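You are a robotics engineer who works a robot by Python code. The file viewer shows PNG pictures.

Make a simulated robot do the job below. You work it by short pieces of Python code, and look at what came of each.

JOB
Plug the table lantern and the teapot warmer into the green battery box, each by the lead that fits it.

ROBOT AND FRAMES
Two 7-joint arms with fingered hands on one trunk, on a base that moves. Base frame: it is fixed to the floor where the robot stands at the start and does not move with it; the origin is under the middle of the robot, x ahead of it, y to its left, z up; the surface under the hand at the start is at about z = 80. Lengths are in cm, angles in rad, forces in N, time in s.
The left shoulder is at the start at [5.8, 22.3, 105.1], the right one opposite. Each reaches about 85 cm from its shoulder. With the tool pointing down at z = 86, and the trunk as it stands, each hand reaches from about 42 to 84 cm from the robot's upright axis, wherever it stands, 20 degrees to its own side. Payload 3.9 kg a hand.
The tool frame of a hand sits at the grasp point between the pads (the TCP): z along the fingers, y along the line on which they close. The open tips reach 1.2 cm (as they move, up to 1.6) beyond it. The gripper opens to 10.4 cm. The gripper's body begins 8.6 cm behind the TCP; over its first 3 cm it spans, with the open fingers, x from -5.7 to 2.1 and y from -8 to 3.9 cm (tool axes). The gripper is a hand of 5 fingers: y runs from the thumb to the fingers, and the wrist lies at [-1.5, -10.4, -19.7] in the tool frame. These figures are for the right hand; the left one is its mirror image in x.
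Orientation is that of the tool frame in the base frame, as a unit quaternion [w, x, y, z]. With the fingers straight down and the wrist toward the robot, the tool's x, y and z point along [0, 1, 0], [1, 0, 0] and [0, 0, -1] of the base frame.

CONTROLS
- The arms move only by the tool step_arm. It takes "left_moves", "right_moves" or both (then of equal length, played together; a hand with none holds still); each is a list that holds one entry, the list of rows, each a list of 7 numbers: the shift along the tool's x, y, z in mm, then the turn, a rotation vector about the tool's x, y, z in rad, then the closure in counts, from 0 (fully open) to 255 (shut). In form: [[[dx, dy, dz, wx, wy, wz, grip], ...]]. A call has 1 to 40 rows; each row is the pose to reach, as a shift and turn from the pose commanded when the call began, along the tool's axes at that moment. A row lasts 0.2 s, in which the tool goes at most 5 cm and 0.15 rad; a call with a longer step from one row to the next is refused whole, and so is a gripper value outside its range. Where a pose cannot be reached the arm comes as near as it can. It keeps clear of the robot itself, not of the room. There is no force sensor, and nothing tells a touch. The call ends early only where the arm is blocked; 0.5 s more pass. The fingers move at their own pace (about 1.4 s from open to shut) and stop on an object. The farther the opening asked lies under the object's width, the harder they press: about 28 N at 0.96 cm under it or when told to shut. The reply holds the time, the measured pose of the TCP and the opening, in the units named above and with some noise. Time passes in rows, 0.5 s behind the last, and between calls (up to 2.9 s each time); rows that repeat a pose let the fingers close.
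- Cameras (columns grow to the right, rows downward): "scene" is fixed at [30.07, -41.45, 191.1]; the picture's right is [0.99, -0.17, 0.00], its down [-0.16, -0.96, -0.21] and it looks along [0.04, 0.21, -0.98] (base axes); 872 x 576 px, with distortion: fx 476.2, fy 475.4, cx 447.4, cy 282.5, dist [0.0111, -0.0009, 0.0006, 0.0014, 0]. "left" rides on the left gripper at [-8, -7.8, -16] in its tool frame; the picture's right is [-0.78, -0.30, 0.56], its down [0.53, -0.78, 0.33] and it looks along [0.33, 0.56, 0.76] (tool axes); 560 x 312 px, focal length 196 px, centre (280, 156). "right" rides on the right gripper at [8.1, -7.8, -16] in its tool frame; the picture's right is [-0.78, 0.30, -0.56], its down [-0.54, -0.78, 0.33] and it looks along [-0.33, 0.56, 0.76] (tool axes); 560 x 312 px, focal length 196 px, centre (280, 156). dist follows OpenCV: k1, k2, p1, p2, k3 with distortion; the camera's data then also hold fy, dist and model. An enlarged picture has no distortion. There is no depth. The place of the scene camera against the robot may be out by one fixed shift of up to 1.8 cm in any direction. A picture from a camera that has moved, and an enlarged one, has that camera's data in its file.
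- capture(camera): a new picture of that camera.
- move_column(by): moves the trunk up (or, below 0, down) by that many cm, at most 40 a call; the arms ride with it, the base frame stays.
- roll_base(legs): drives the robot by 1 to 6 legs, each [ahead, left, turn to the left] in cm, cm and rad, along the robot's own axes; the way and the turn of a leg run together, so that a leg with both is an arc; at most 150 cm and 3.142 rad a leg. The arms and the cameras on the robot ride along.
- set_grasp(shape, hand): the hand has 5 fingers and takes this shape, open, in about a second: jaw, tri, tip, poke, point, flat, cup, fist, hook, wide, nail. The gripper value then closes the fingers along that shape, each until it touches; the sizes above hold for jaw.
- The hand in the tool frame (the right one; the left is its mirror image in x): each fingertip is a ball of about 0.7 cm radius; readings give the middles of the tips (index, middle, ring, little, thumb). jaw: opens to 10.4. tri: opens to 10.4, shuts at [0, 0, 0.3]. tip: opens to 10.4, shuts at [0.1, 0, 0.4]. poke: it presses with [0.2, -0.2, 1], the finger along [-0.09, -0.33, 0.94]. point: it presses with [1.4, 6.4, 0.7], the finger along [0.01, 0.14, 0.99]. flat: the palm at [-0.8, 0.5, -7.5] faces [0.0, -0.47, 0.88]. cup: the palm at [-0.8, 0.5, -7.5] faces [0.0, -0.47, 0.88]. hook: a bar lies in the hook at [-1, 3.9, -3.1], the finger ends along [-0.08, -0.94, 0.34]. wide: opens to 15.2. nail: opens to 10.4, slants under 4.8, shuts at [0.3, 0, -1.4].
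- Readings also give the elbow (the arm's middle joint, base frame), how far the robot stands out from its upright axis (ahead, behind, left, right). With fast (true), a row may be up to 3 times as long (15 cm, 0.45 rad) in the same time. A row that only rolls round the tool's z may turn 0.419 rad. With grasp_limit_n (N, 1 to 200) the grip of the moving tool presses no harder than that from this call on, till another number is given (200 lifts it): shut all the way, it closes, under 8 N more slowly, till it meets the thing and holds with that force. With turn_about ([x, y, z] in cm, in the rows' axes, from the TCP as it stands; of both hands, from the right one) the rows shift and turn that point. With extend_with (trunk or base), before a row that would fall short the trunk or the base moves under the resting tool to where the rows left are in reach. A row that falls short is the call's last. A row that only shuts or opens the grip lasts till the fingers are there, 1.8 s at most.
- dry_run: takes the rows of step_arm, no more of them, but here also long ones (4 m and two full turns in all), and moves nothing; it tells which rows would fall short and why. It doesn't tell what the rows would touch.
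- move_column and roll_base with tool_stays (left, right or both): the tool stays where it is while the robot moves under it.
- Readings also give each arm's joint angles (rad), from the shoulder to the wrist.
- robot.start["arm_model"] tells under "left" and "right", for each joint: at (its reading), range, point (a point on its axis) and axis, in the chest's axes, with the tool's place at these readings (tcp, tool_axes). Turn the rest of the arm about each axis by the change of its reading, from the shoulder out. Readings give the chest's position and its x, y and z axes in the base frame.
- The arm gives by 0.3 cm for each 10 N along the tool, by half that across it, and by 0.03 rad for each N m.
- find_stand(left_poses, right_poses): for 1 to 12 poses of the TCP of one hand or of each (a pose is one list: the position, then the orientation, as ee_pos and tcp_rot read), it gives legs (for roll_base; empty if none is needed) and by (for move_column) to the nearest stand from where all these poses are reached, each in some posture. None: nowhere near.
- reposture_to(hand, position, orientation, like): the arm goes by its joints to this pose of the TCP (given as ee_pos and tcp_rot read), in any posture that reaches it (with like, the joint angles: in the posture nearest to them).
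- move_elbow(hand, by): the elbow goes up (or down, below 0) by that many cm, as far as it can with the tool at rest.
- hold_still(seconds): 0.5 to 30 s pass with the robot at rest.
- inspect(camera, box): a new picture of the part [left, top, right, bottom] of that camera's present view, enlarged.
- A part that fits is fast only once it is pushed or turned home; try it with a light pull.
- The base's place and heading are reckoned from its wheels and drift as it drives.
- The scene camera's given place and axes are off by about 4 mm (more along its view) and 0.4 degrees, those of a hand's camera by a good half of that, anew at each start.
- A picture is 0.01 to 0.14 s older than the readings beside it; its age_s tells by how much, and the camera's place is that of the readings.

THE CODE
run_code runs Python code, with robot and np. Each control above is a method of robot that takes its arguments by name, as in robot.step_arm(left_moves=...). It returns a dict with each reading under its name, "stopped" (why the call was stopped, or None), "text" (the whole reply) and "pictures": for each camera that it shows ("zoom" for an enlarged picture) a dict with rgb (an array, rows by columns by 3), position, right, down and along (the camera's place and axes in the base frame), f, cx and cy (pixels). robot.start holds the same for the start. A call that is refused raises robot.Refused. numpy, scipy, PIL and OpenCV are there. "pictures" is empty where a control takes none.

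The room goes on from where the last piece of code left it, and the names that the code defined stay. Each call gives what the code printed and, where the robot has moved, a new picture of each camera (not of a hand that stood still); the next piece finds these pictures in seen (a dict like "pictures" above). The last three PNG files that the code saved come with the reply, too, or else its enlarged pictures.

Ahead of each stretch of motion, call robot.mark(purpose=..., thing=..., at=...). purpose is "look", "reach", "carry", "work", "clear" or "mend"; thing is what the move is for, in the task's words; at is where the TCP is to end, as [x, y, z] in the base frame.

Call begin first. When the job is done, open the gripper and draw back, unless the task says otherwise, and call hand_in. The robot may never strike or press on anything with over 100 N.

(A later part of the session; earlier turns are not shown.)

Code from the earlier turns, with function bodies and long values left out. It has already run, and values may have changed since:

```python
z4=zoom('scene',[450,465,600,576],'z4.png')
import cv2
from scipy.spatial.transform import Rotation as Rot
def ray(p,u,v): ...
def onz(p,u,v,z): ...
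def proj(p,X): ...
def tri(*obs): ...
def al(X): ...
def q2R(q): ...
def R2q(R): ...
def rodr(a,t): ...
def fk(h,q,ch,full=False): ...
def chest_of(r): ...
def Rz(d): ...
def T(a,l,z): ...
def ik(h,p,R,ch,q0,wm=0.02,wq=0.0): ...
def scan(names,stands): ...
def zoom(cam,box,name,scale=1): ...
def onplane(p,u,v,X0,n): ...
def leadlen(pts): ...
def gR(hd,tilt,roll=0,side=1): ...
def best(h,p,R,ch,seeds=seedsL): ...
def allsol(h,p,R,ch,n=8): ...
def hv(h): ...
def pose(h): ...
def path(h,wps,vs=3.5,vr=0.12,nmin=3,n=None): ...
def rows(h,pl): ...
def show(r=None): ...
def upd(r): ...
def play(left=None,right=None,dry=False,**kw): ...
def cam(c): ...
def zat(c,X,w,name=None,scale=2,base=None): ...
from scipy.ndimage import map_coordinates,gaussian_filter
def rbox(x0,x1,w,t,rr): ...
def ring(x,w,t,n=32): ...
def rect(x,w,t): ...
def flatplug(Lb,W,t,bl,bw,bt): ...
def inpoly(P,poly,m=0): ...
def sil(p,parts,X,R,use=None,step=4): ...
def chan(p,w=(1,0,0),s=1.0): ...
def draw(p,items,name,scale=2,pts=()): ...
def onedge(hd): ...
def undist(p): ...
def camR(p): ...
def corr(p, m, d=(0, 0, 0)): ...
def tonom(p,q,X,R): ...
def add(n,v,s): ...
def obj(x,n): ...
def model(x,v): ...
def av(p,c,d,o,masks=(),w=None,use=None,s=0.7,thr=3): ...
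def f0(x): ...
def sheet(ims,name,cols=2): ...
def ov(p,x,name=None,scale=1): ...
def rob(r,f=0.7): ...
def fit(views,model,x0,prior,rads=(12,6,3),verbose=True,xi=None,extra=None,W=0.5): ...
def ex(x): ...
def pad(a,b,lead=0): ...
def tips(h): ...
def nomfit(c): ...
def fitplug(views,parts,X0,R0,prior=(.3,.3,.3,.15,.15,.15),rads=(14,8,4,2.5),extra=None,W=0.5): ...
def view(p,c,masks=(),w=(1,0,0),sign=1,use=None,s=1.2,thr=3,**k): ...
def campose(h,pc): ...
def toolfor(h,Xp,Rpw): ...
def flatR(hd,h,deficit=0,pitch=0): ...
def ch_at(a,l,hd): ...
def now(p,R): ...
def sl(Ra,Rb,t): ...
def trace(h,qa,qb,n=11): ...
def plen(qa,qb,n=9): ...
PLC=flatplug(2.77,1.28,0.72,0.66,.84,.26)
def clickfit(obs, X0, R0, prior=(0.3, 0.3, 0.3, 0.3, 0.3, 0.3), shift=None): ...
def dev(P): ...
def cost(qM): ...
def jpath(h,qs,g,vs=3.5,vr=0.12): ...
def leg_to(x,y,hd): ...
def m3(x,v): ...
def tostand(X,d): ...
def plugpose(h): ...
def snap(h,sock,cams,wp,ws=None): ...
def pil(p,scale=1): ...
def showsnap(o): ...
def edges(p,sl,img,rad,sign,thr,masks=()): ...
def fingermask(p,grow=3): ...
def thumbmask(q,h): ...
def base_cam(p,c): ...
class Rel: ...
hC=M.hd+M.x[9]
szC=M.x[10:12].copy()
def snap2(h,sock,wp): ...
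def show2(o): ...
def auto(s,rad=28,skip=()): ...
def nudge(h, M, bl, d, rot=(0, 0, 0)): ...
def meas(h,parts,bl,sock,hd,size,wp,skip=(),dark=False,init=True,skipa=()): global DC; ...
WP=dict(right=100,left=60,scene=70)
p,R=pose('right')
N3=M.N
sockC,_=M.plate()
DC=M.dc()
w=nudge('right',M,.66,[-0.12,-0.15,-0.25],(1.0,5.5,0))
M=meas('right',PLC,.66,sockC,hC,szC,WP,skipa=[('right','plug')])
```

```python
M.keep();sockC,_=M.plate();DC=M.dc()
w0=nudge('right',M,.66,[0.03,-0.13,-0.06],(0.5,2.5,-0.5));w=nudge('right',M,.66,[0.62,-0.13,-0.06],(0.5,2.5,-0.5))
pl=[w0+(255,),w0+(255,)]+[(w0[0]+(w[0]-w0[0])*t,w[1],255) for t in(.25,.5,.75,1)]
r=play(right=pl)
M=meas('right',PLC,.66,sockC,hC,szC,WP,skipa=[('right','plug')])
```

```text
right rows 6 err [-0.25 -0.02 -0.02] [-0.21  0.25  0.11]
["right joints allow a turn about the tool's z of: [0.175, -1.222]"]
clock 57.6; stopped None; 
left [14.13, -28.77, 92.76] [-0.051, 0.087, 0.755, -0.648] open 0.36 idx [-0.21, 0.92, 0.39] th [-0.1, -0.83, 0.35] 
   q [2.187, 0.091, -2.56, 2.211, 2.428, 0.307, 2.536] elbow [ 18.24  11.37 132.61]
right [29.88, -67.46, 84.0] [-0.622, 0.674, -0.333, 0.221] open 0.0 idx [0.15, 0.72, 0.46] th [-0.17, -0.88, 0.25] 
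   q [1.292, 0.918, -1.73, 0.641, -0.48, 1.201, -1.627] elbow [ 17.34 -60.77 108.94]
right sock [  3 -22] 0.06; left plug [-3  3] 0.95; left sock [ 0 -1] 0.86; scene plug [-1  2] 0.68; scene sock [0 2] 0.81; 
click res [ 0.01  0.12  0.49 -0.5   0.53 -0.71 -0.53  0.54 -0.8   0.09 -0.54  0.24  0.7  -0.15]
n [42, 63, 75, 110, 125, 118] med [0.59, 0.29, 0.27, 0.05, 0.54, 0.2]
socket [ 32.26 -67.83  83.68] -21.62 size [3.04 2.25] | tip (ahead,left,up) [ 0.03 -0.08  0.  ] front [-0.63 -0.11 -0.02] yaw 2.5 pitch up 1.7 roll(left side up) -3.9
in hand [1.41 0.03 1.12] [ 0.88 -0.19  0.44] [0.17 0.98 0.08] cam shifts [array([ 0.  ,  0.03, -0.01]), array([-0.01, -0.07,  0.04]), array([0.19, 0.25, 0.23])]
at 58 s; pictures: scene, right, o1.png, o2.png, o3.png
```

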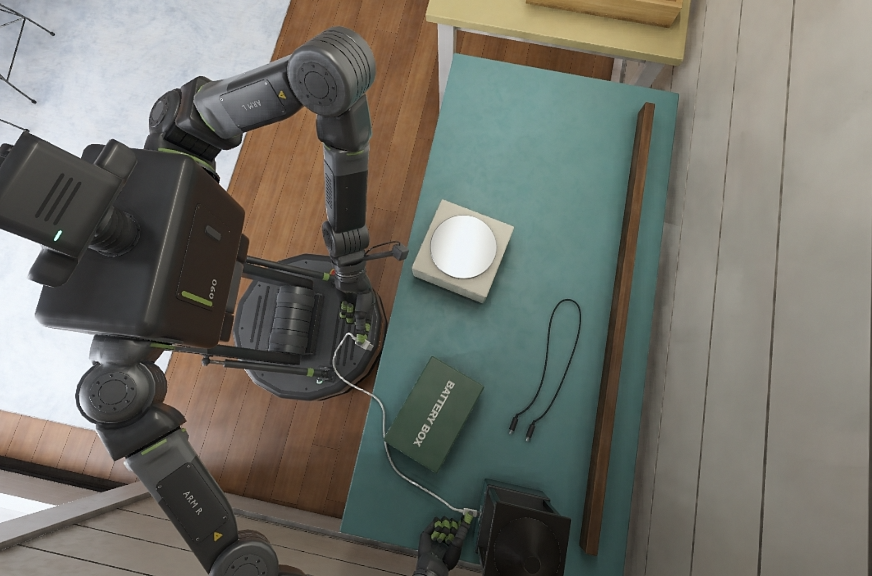

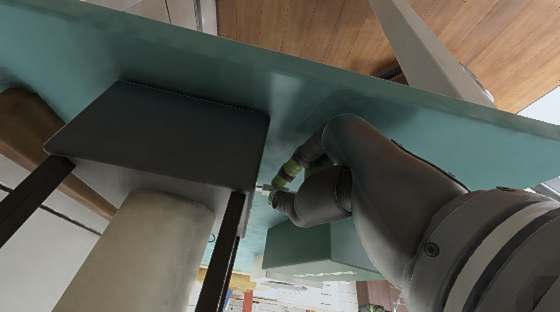

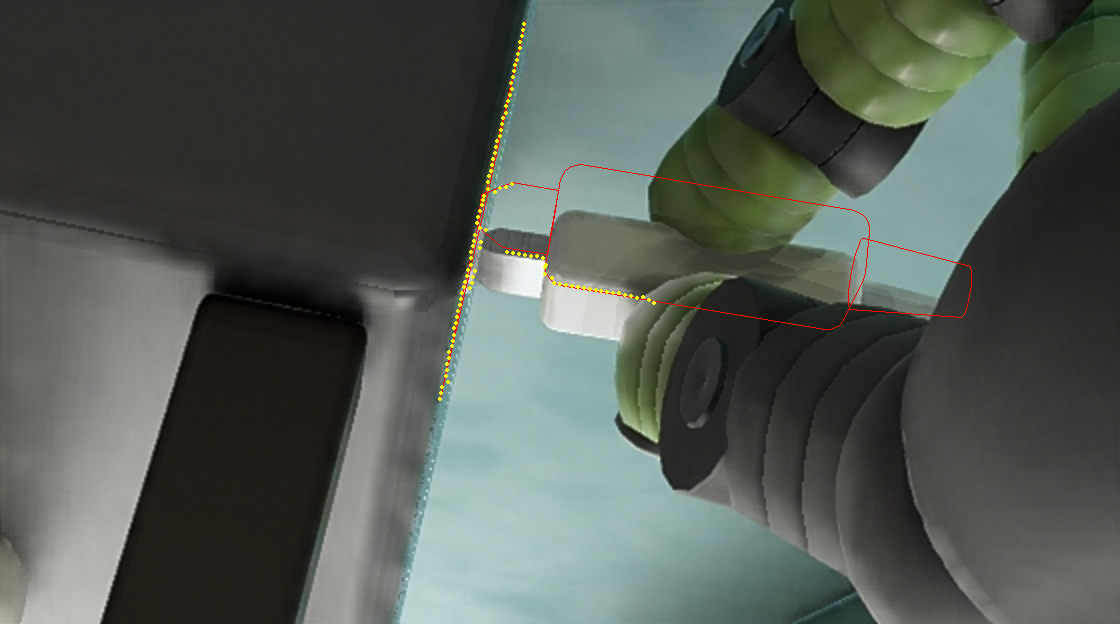

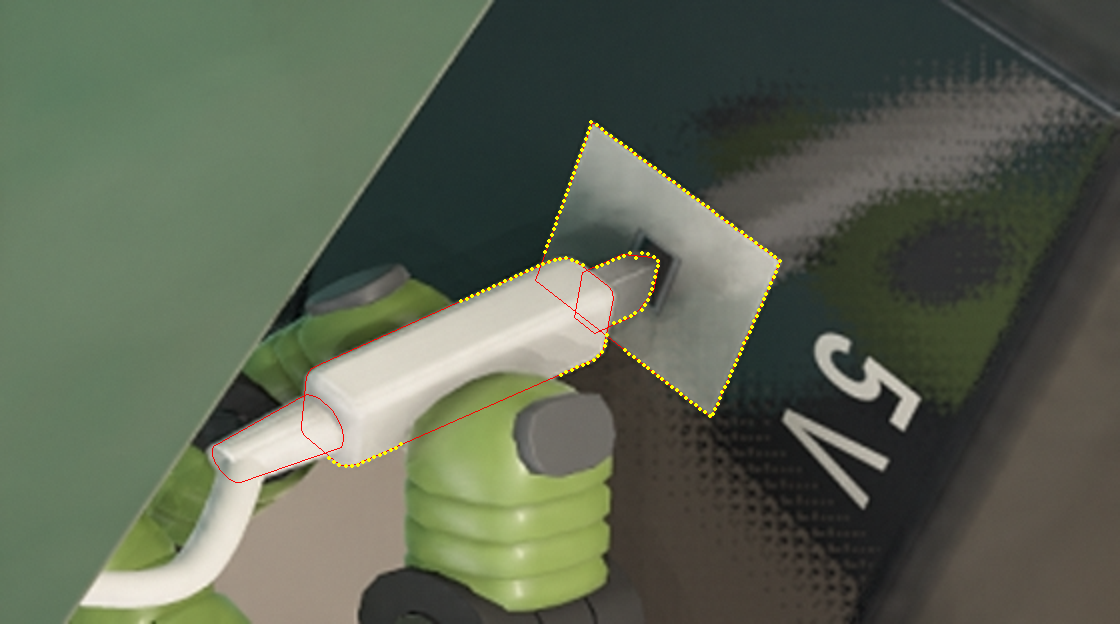

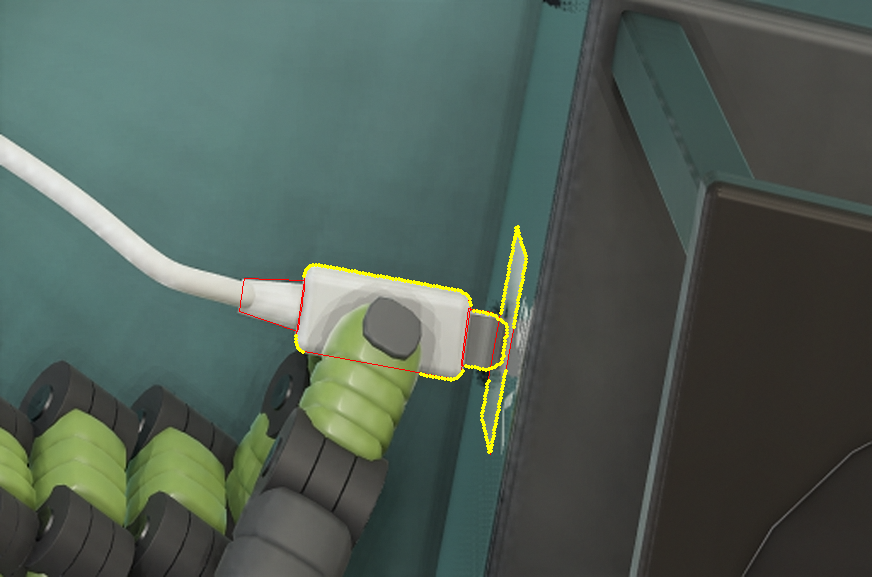

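```python
N4=M.N;DC['right']=np.zeros(6);M=Rel(N4,'right',PLC,sockC,hC,szC,dc=DC)
M.clicks([('right','plug',(0,.42,.13),(275,117)),('right','plug',(0,-.42,-.13),(271.5,148)),('right','plug',(-2.72,.59,.31),(427,129)),
('left','plug',(0,-.42,.13),(297,134)),('left','plug',(-2.72,-.59,.31),(155,187)),('left','plug',(-2.72,.59,-.31),(175,230)),('left','sock',(0,1,-1),(296,61)),('left','sock',(0,-1,1),(356,208)),
('scene','plug',(0,-.42,-.13),(470,310)),('scene','plug',(0,.42,-.13),(464,364)),('scene','plug',(-2.72,-.59,-.31),(308,268)),('scene','sock',(0,1,-1),(517,226)),('scene','sock',(0,-1,1),(490,452))])
M.refine(rads=(4,3,2,1.5),skip=[('right','sock')]);M.report(.66);M.draw(('plug',))
k2=zat('left',sockC,24,'o2.png');k3=zat('scene',sockC,30,'o3.png')
```

```text
click res [ 0.18  0.07 -0.87  0.47  0.85 -0.55 -1.    0.88  0.4  -1.28 -0.35  1.69  0.5  -0.62 -0.02 -0.05  0.36 -0.66 -0.4  -0.41  1.55  0.61 -0.81 -0.06
  0.09  0.29]
n [81, 75, 109, 126, 134] med [0.47, 0.23, 0.02, 0.27, 0.24]
socket [ 32.31 -67.6   83.95] -21.67 size [3.03 2.24] | tip (ahead,left,up) [ 0.03 -0.07  0.01] front [-0.63 -0.11 -0.01] yaw 2.7 pitch up 1.8 roll(left side up) -3.1
in hand [ 1.24 -0.25  1.29] [ 0.87 -0.19  0.44] [0.17 0.98 0.09] cam shifts [array([ 0.01,  0.  , -0.  ]), array([ 0.07, -0.01, -0.09]), array([0.2 , 0.13, 0.22])]
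at 58 s; pictures: o1.png, o2.png, o3.png
```

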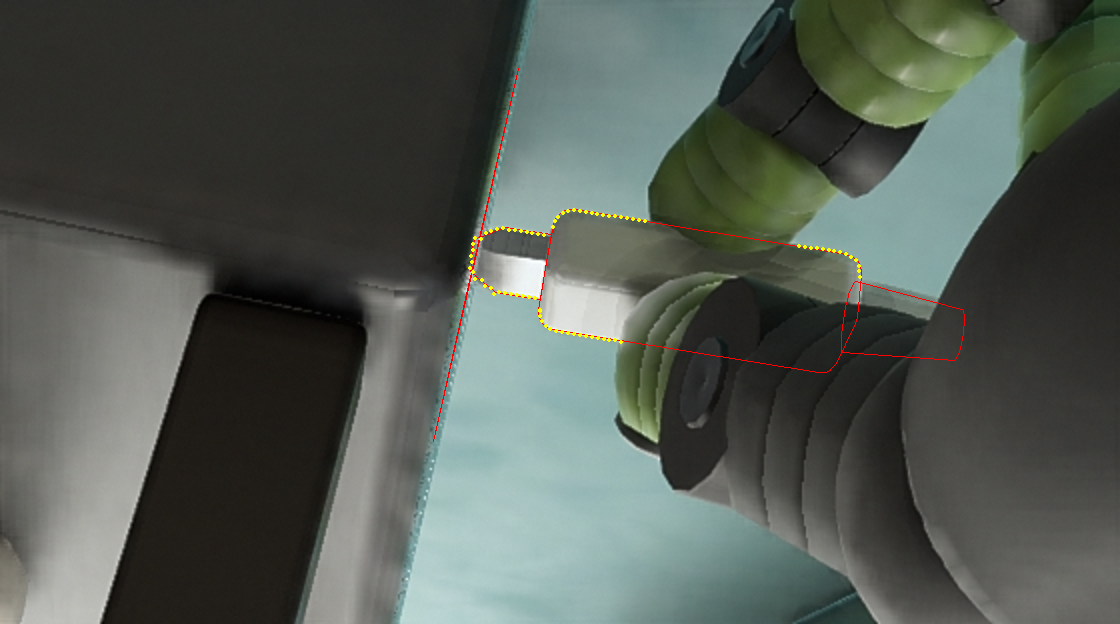

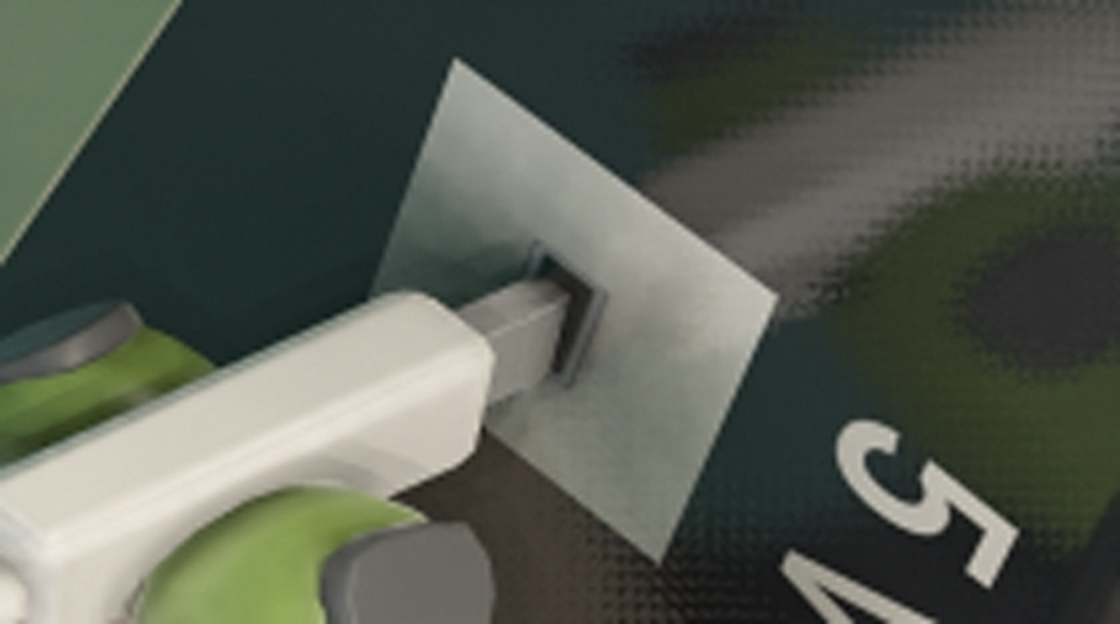

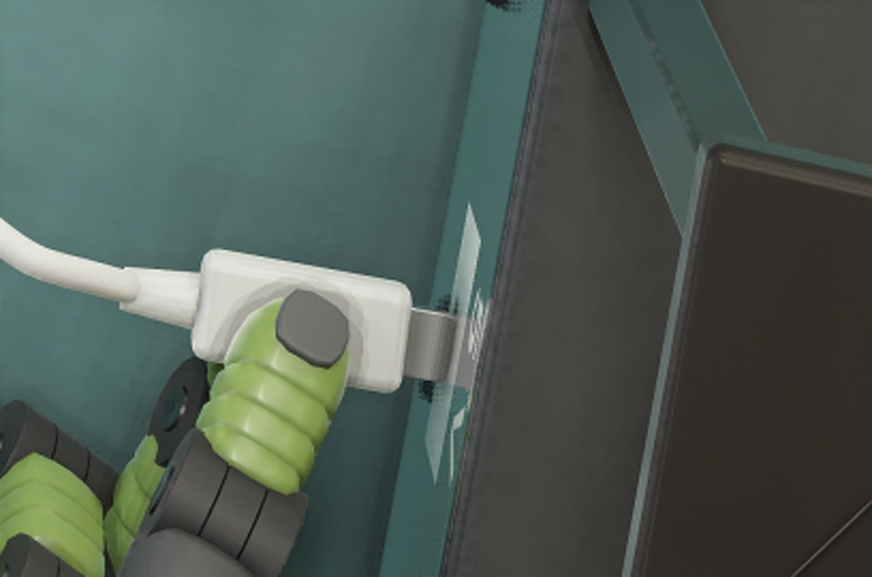

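```python
M.keep();sockC,_=M.plate();DC=M.dc()
p,R=pose('right');w=nudge('right',M,.66,[0.85,0.1,0.0],(0,0,-1))
r=play(right=path('right',[w],n=6))
def quick(h,sock,wp):
    for k,c in enumerate(wp): zat(c,sock-1.2*plugpose(h)[1][:,0],wp[c],'o%d.png'%(k+1))
quick('right',sockC,dict(right=100,left=50,scene=50))
```

```text
right rows 6 err [-0.4  -0.03 -0.29] [-0.05  0.01  0.43]
["right joints allow a turn about the tool's z of: [0.0, -1.222]"]
clock 59.2; stopped None; 
left [14.03, -28.82, 92.63] [-0.052, 0.088, 0.755, -0.648] open 0.36 idx [-0.21, 0.92, 0.39] th [-0.1, -0.83, 0.35] 
   q [2.185, 0.093, -2.56, 2.211, 2.428, 0.307, 2.536] elbow [ 18.36  11.26 132.03]
right [30.31, -67.67, 83.71] [-0.62, 0.672, -0.336, 0.224] open 0.0 idx [0.15, 0.72, 0.46] th [-0.36, -0.77, 0.24] 
   q [1.283, 0.887, -1.721, 0.583, -0.475, 1.216, -1.635] elbow [ 18.02 -59.65 108.34]
at 59 s; pictures: scene, right, o1.png, o2.png, o3.png
```

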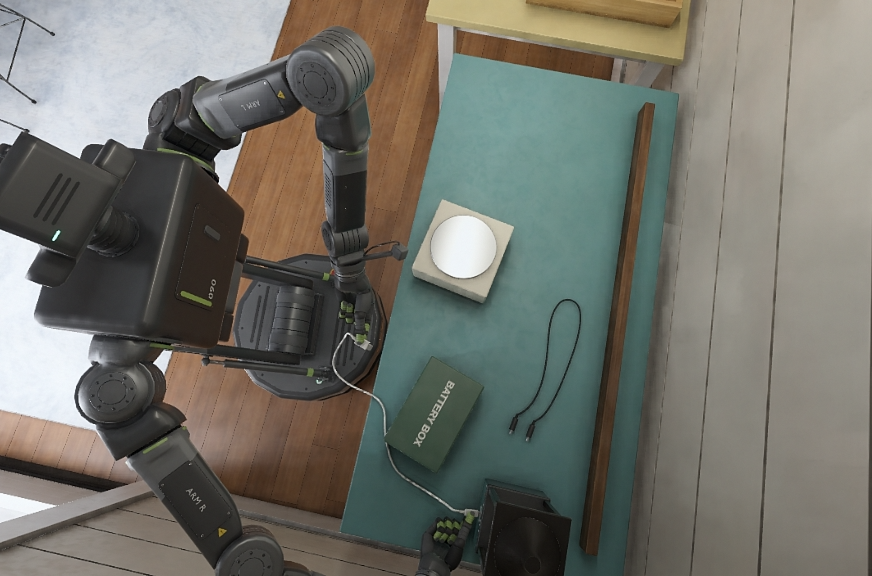

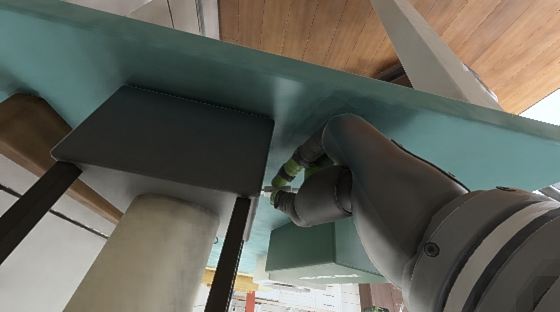

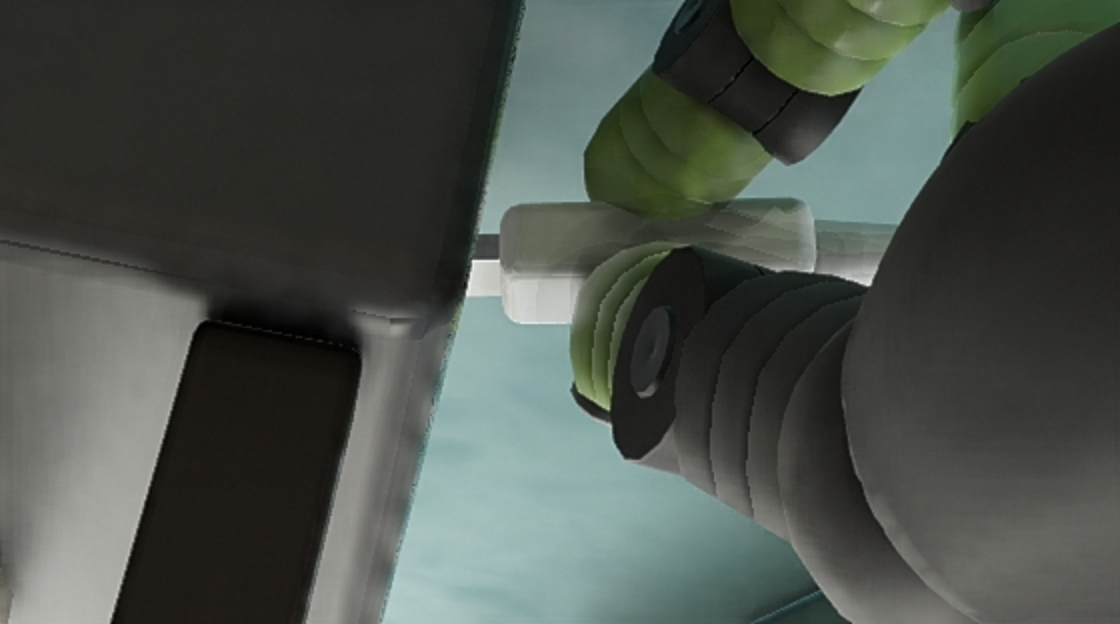

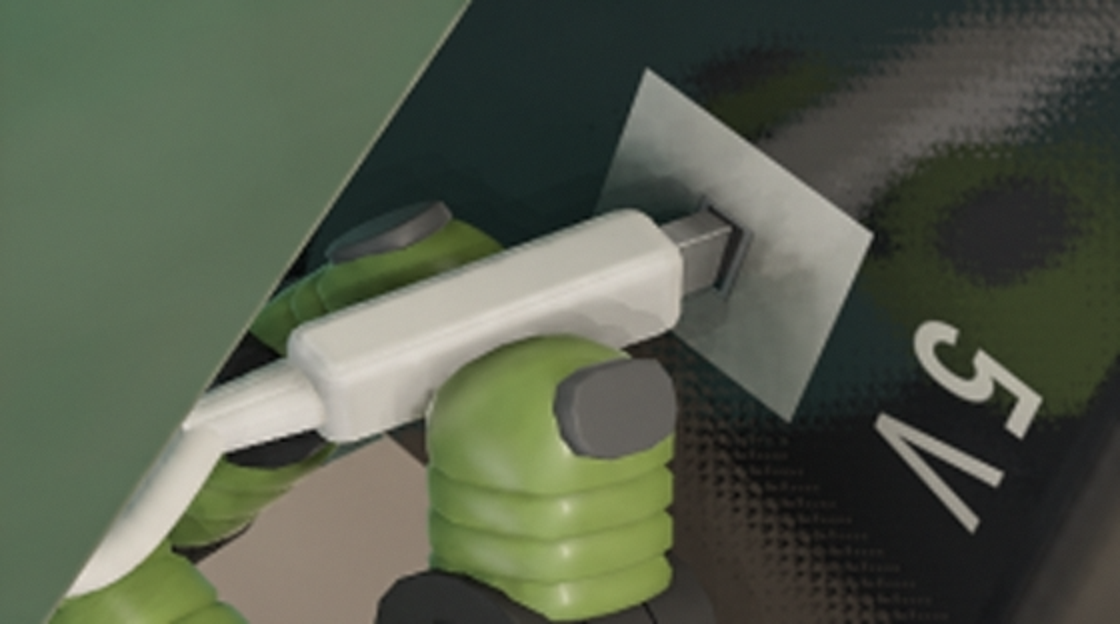

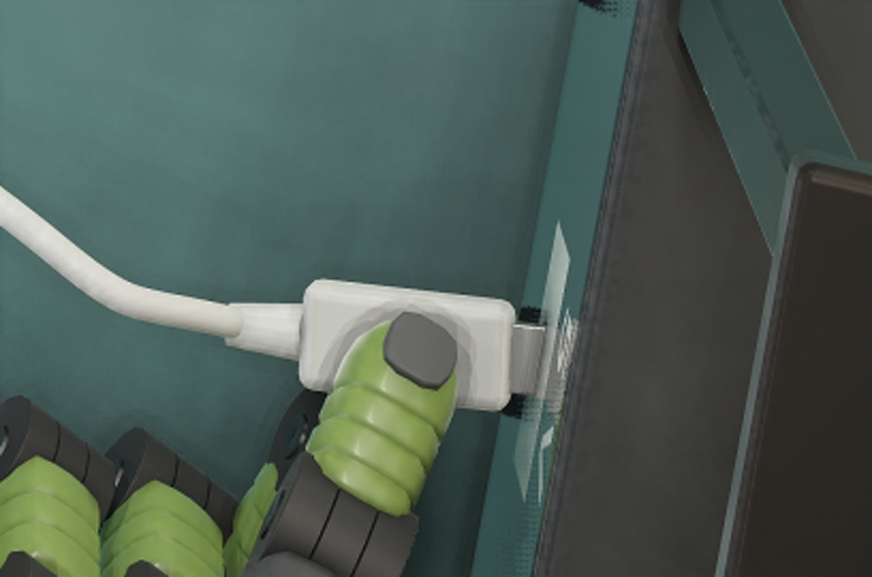

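```python
N5=snap2('right',sockC,dict(right=100,left=50,scene=50));show2(N5)
M=Rel(N5,'right',PLC,sockC,hC,szC,dc=DC);M.auto(skip=[('right','plug'),('right','sock')])
M.refine(rads=(10,7,5,3,2,1.5),skip=[('right','sock')],use=(0,));M.report(.66);M.draw(('plug',))
```

```text
left plug [-19  11] 0.51; left sock [10 -4] 0.86; scene plug [-7 -5] 0.44; scene sock [ 4 -1] 0.78; 
click res [ 2.47 -3.33  2.47 -3.25 -2.36  3.22 -3.4   1.07 -3.12  0.96  3.26 -1.04]
n [44, 54, 127, 110, 142] med [0.26, 0.5, 0.02, 0.26, 0.24]
socket [ 32.28 -67.46  84.03] -21.73 size [3.03 2.24] | tip (ahead,left,up) [0.25 0.03 0.02] front [-0.39 -0.06 -0.1 ] yaw 8.4 pitch up 10.1 roll(left side up) -3.8
in hand [ 0.82 -0.5   1.31] [ 0.79 -0.34  0.51] [0.3  0.94 0.17] cam shifts [array([-0.,  0.,  0.]), array([0.04, 0.07, 0.01]), array([0.14, 0.13, 0.39])]
at 59 s; pictures: o1.png, o2.png, o3.png
```

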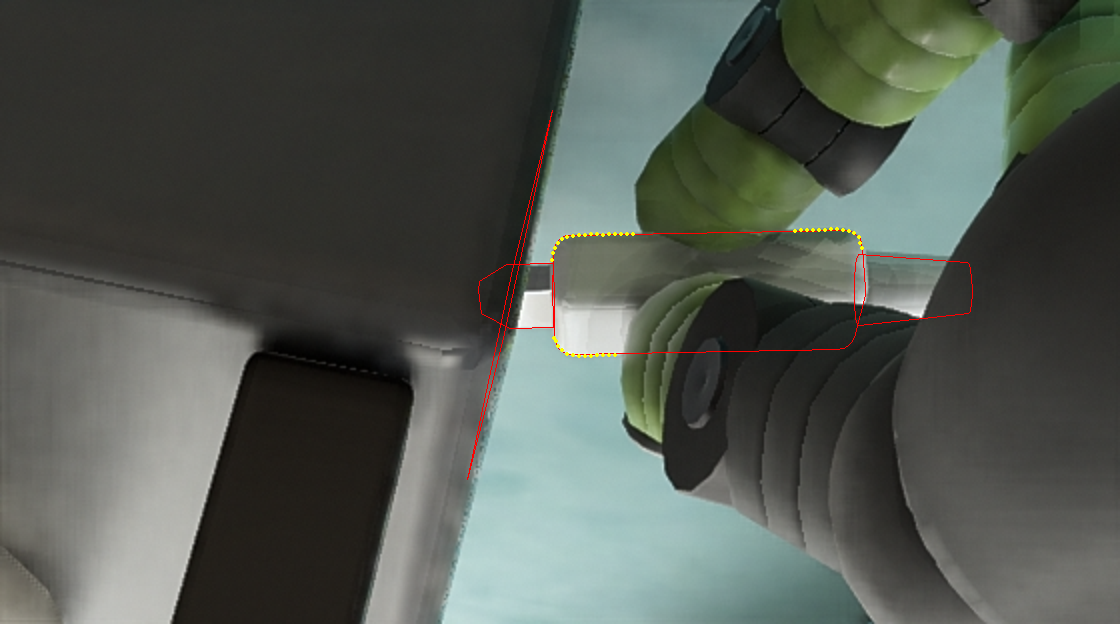

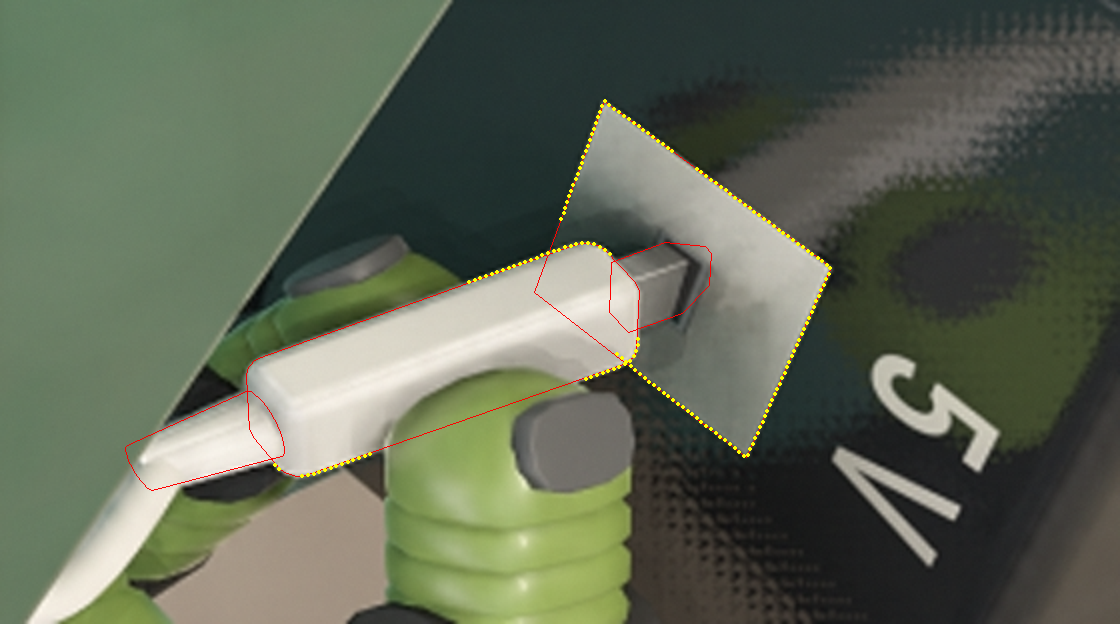

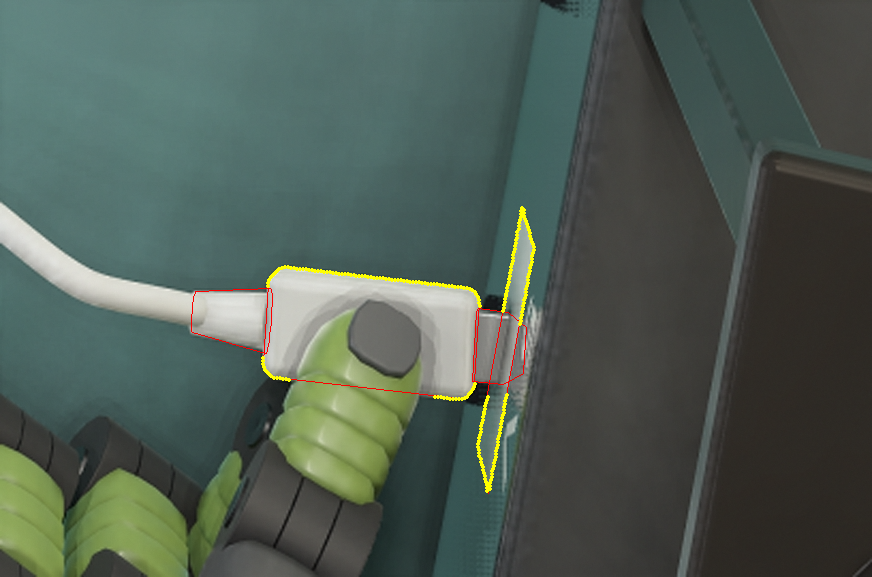

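```python
M.keep();sockC,_=M.plate();DC=M.dc()
w=nudge('right',M,.66,[0.0,0.2,0.24],(1,4,-5));pl=path('right',[w],n=6);play(right=pl,dry=True)
r=play(right=pl)
N6=snap2('right',sockC,dict(right=100,left=50,scene=50));show2(N6)
```

```text
every row is in reach
right fingertips at the last pose, as now bent (base frame): [[31.1, -66.9, 83.6], [26.0, -70.0, 85.5], [24.4, -69.3, 86.1], [23.4, -68.6, 86.5], [31.1, -66.8, 85.1]]
right rows 6 err [ 0.1   0.09 -0.01] [ 0.    0.39 -0.21]
["right joints allow a turn about the tool's z of: [0.175, -1.396]"]
clock 60.8; stopped None; 
left [14.04, -28.81, 92.63] [-0.052, 0.088, 0.755, -0.648] open 0.36 idx [-0.21, 0.92, 0.39] th [-0.02, -0.92, 0.27] 
   q [2.185, 0.093, -2.56, 2.211, 2.428, 0.307, 2.536] elbow [ 18.36  11.26 132.03]
right [30.46, -67.19, 84.07] [-0.612, 0.65, -0.391, 0.223] open 0.06 idx [0.1, 0.71, 0.5] th [-0.1, -0.82, 0.24] 
   q [1.318, 0.944, -1.749, 0.723, -0.496, 1.136, -1.464] elbow [ 16.98 -61.5  109.21]
at 61 s; pictures: scene, right, o1.png, o2.png, o3.png
```

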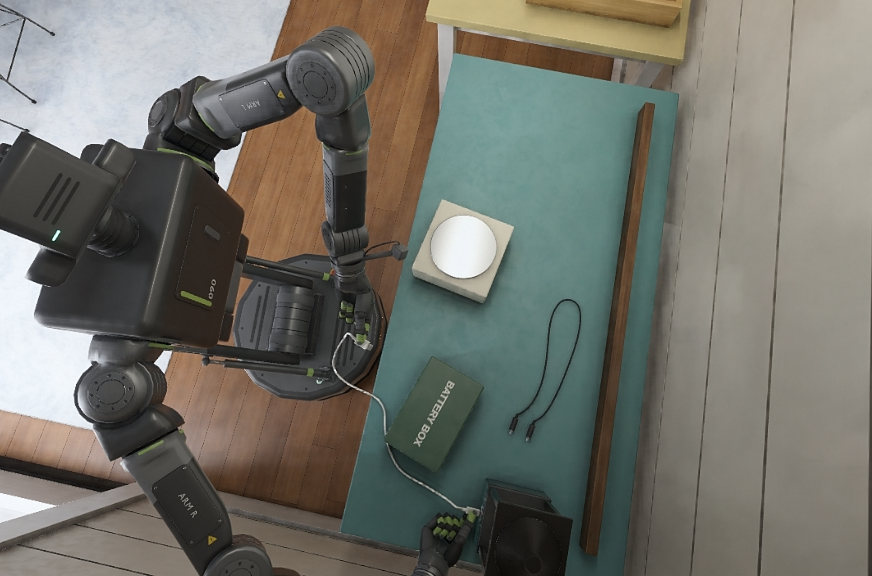

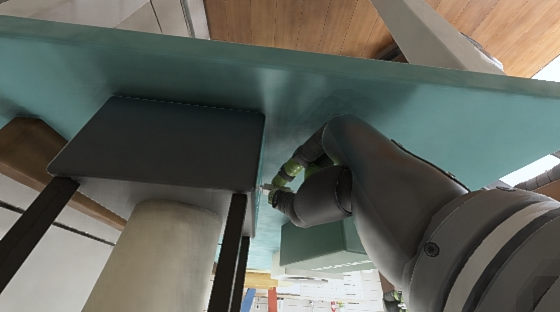

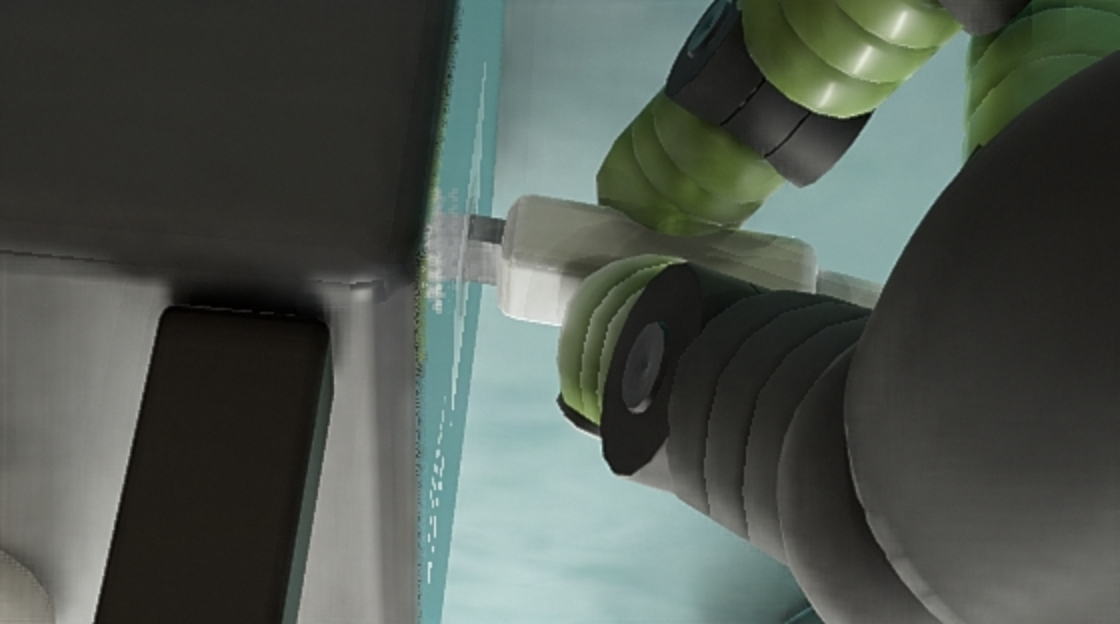

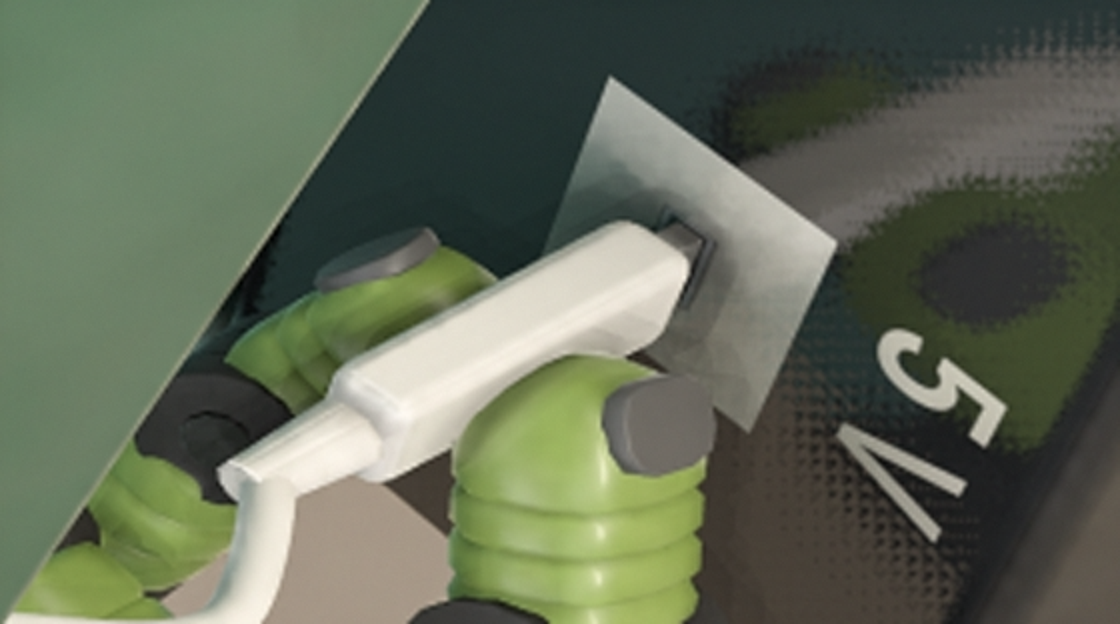

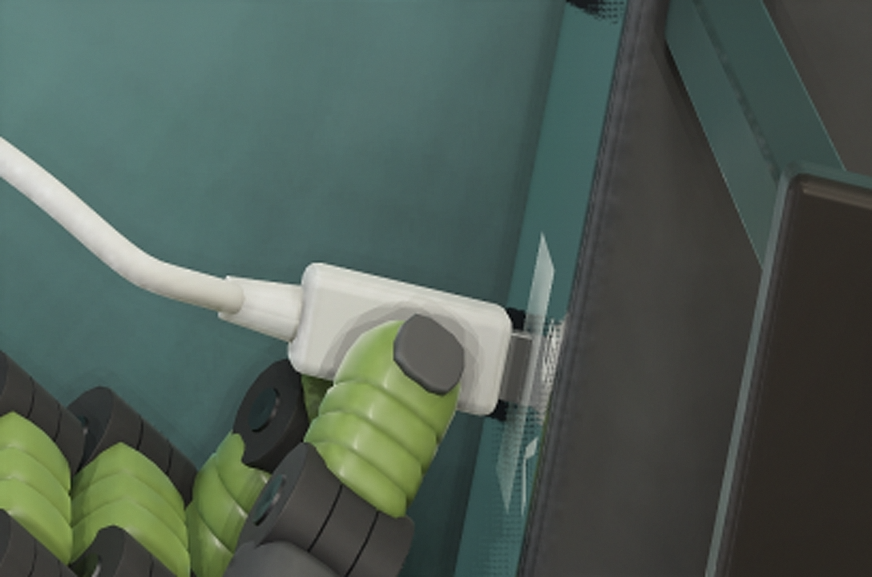

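```python
def inmeas(h,parts,bl,sock,hd,size,N,Rflat,skip=(),dark=False,masks={}):
    M=Rel(N,h,parts,sock,hd,size,dc=DC);M.dark=dark
    allp=[(c,'plug') for c in N];M.auto(skip=allp+list(skip));M.refine(rads=(4,2),skip=allp+list(skip),masks=masks)
    Sx,Sr=M.plate();G={}
    for c in N:
        if c==h or (c,'plug') in skip: continue
        q=M.cm(M.x,c,'plug');a=gaussian_filter(q['rgb'].astype(float),(1.8,1.8,0));G[c]=(q,np.gradient(a.min(2) if not dark else -a[...,1]),thumbmask(q,h))
    bs=None;sm={c:[e for e in sil(G[c][0],parts,Sx-0.3*Sr[:,0],Rflat,use=[0],step=5)] for c in G}
    P3={c:np.array([parts[0][e[1]]*(1-e[3])+parts[0][e[2]]*e[3] for e in sm[c]]) for c in G};Nn={c:np.array([e[5] for e in sm[c]]) for c in G}
    for dep in np.arange(-bl,0.12,0.06):
        for yw in range(-12,13,2):
            for pt in range(-12,13,2):
                Q=Sr@Rot.from_euler('zy',[yw,-pt],degrees=True).as_matrix()@Sr.T;R=Q@Rflat;X=Sx+R[:,0]*dep;sc=0
                for c,(q,(gy,gx),tm) in G.items():
                    uv=proj(q,P3[c]@R.T+X);u=np.clip(uv[:,0].astype(int),0,gx.shape[1]-1);v=np.clip(uv[:,1].astype(int),0,gx.shape[0]-1)
                    sc+=np.tanh(-(gx[v,u]*Nn[c][:,0]+gy[v,u]*Nn[c][:,1])/6).mean()
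                if bs is None or sc>bs[0]: bs=(sc,X,R,dep,yw,pt)
    print('grid',round(bs[0],2),bs[3:]);M.X0,M.R0=bs[1],bs[2];M.x[:6]=0
    M.refine(rads=(6,4,2.5,1.5),skip=list(skip)+[(h,'plug')],use=(0,),masks=masks);M.report(bl);M.draw(('plug',));return M
M=inmeas('right',PLC,.66,sockC,hC,szC,N6,flatR(hC,'right',2),skip=[('right','sock')])
```

```text
left sock [10 -7] 0.86; scene sock [13 -6] 0.77; 
click res [-0.02  0.03  0.02 -0.01]
n [122, 140] med [0.02, 0.25]
grid 1.41 (np.float64(-0.3600000000000003), -2, -4)
n [53, 122, 106, 133] med [0.2, 0.0, 0.24, 0.26]
socket [ 32.43 -67.35  84.07] -22.08 size [3.04 2.24] | tip (ahead,left,up) [0.32 0.04 0.  ] front [-0.34  0.05  0.05] yaw -0.8 pitch up -4.1 roll(left side up) -0.1
in hand [ 0.99 -0.44  1.29] [ 0.86 -0.17  0.48] [0.13 0.99 0.12] cam shifts [array([-0., -0.,  0.]), array([ 0.01,  0.08, -0.01]), array([0.09, 0.06, 0.32])]
at 61 s; pictures: o1.png, o2.png, o3.png
```

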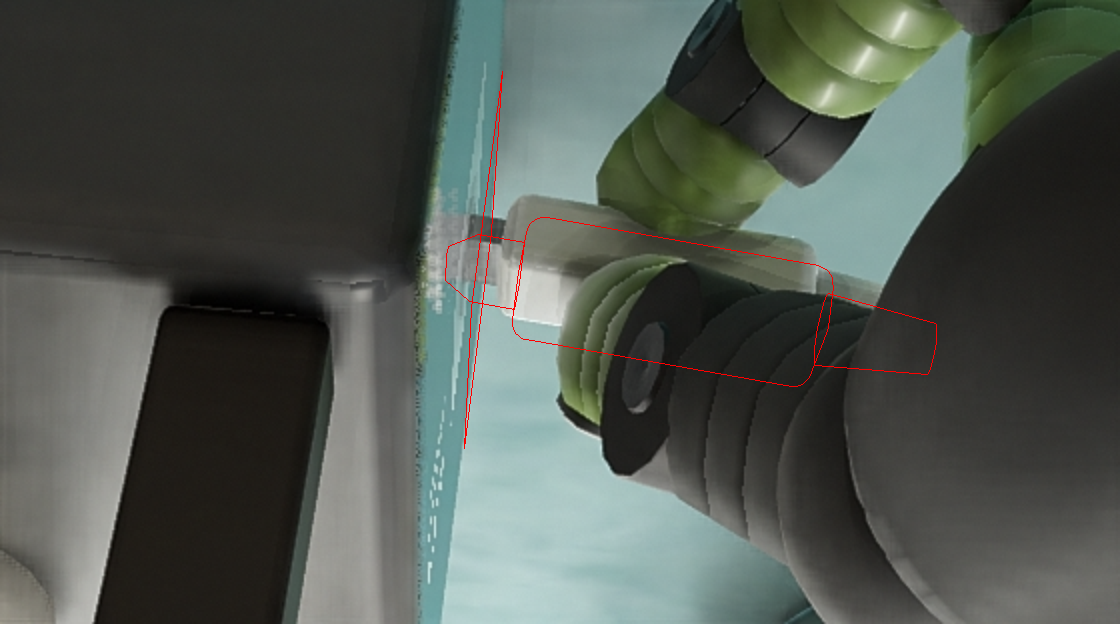

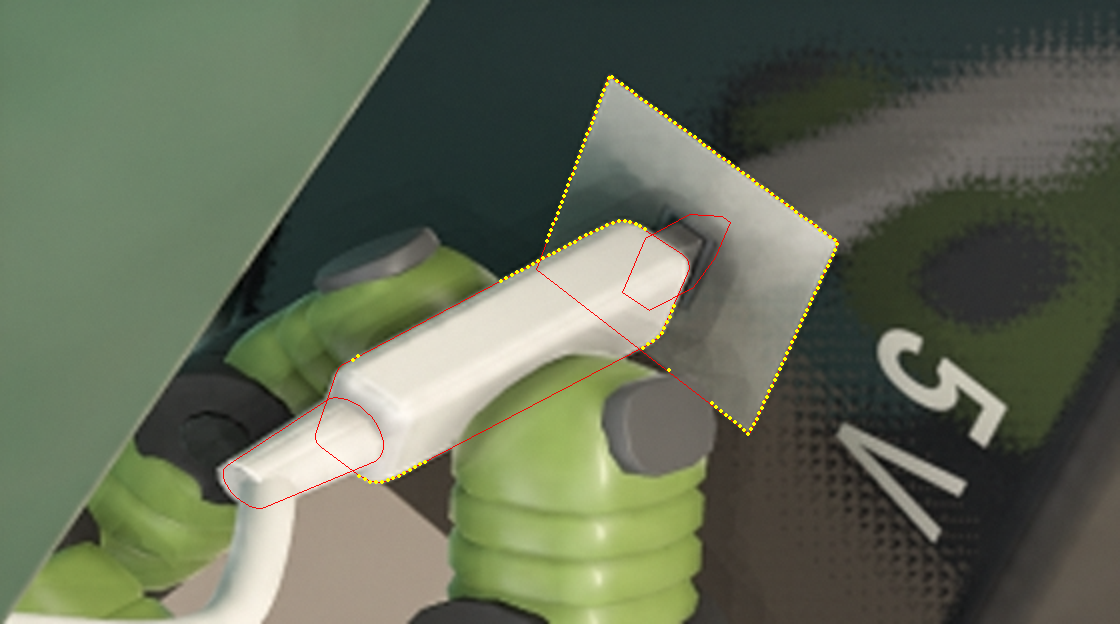

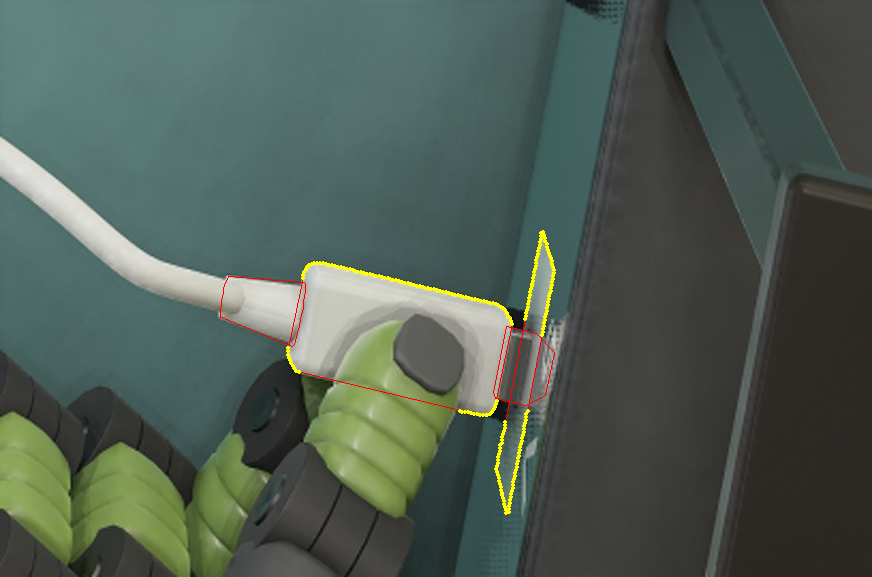

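```python
def shiftcmp(ref,box,roi=None):
    p=zoom('scene',box,'tmp.png');a=cv2.cvtColor(ref['rgb'],cv2.COLOR_RGB2GRAY).astype(np.float32);b=cv2.cvtColor(p['rgb'],cv2.COLOR_RGB2GRAY).astype(np.float32)
    mk=np.zeros(a.shape,np.uint8);l,t,r_,bt=roi or(0,0,a.shape[1],a.shape[0]);mk[t:bt,l:r_]=1
    Wm=np.eye(2,3,dtype=np.float32);cc,Wm=cv2.findTransformECC(a,b,Wm,cv2.MOTION_EUCLIDEAN,(3,100,1e-6),mk,5)
    c=np.array([(l+r_)/2,(t+bt)/2,1]);sc=100/p['f'];print('shift cm (right,down)',(Wm@c-c[:2])*sc,'turn deg',round(np.degrees(np.arctan2(Wm[1,0],Wm[0,0])),2),'cc',round(cc,3))
shiftcmp(z4,[450,465,600,576],(215,60,700,420))
```

```text
shift cm (right,down) [0.3  0.01] turn deg 0.26 cc 0.994
at 61 s; pictures: tmp.png
```

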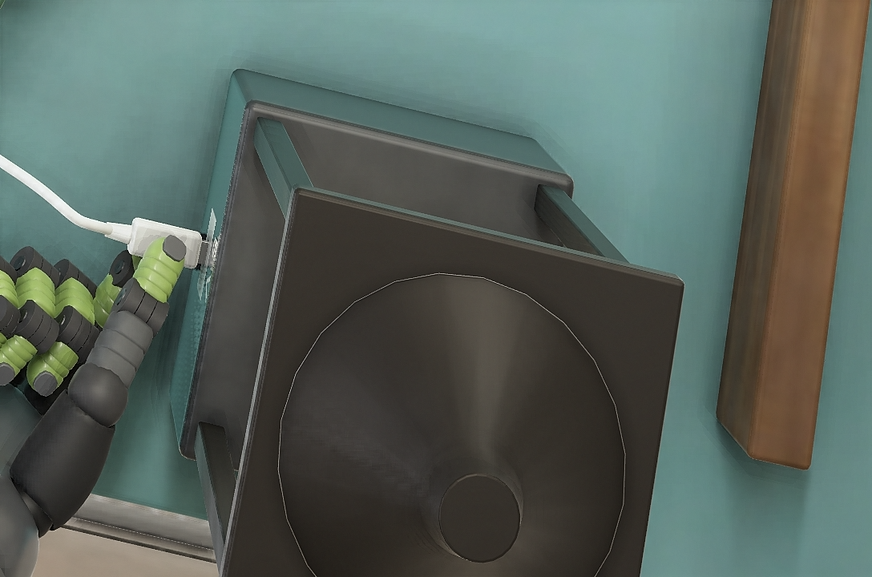

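```python
sockC,_=M.plate();hC=M.hd+M.x[9];DC=M.dc()
w=nudge('right',M,.66,[0.6,0.03,0.0]);r=play(right=path('right',[w],n=5))
shiftcmp(z4,[450,465,600,576],(215,60,700,420))
N7=snap2('right',sockC,dict(right=100,left=50,scene=50));show2(N7)
```

```text
right rows 5 err [-0.05  0.11  0.06] [ 0.05 -0.11  0.1 ]
["right joints allow a turn about the tool's z of: [0.175, -1.396]"]
clock 62.0; stopped None; 
left [14.05, -28.8, 92.62] [-0.052, 0.088, 0.755, -0.648] open 0.36 idx [-0.21, 0.92, 0.39] th [-0.02, -0.92, 0.27] 
   q [2.185, 0.093, -2.56, 2.211, 2.428, 0.307, 2.536] elbow [ 18.36  11.26 132.03]
right [30.98, -67.28, 84.13] [-0.613, 0.65, -0.39, 0.223] open 0.06 idx [0.1, 0.71, 0.5] th [-0.1, -0.82, 0.24] 
   q [1.312, 0.915, -1.744, 0.672, -0.49, 1.159, -1.475] elbow [ 17.44 -60.38 109.11]
shift cm (right,down) [0.56 0.05] turn deg 0.28 cc 0.987
at 62 s; pictures: scene, right, o1.png, o2.png, o3.png
```

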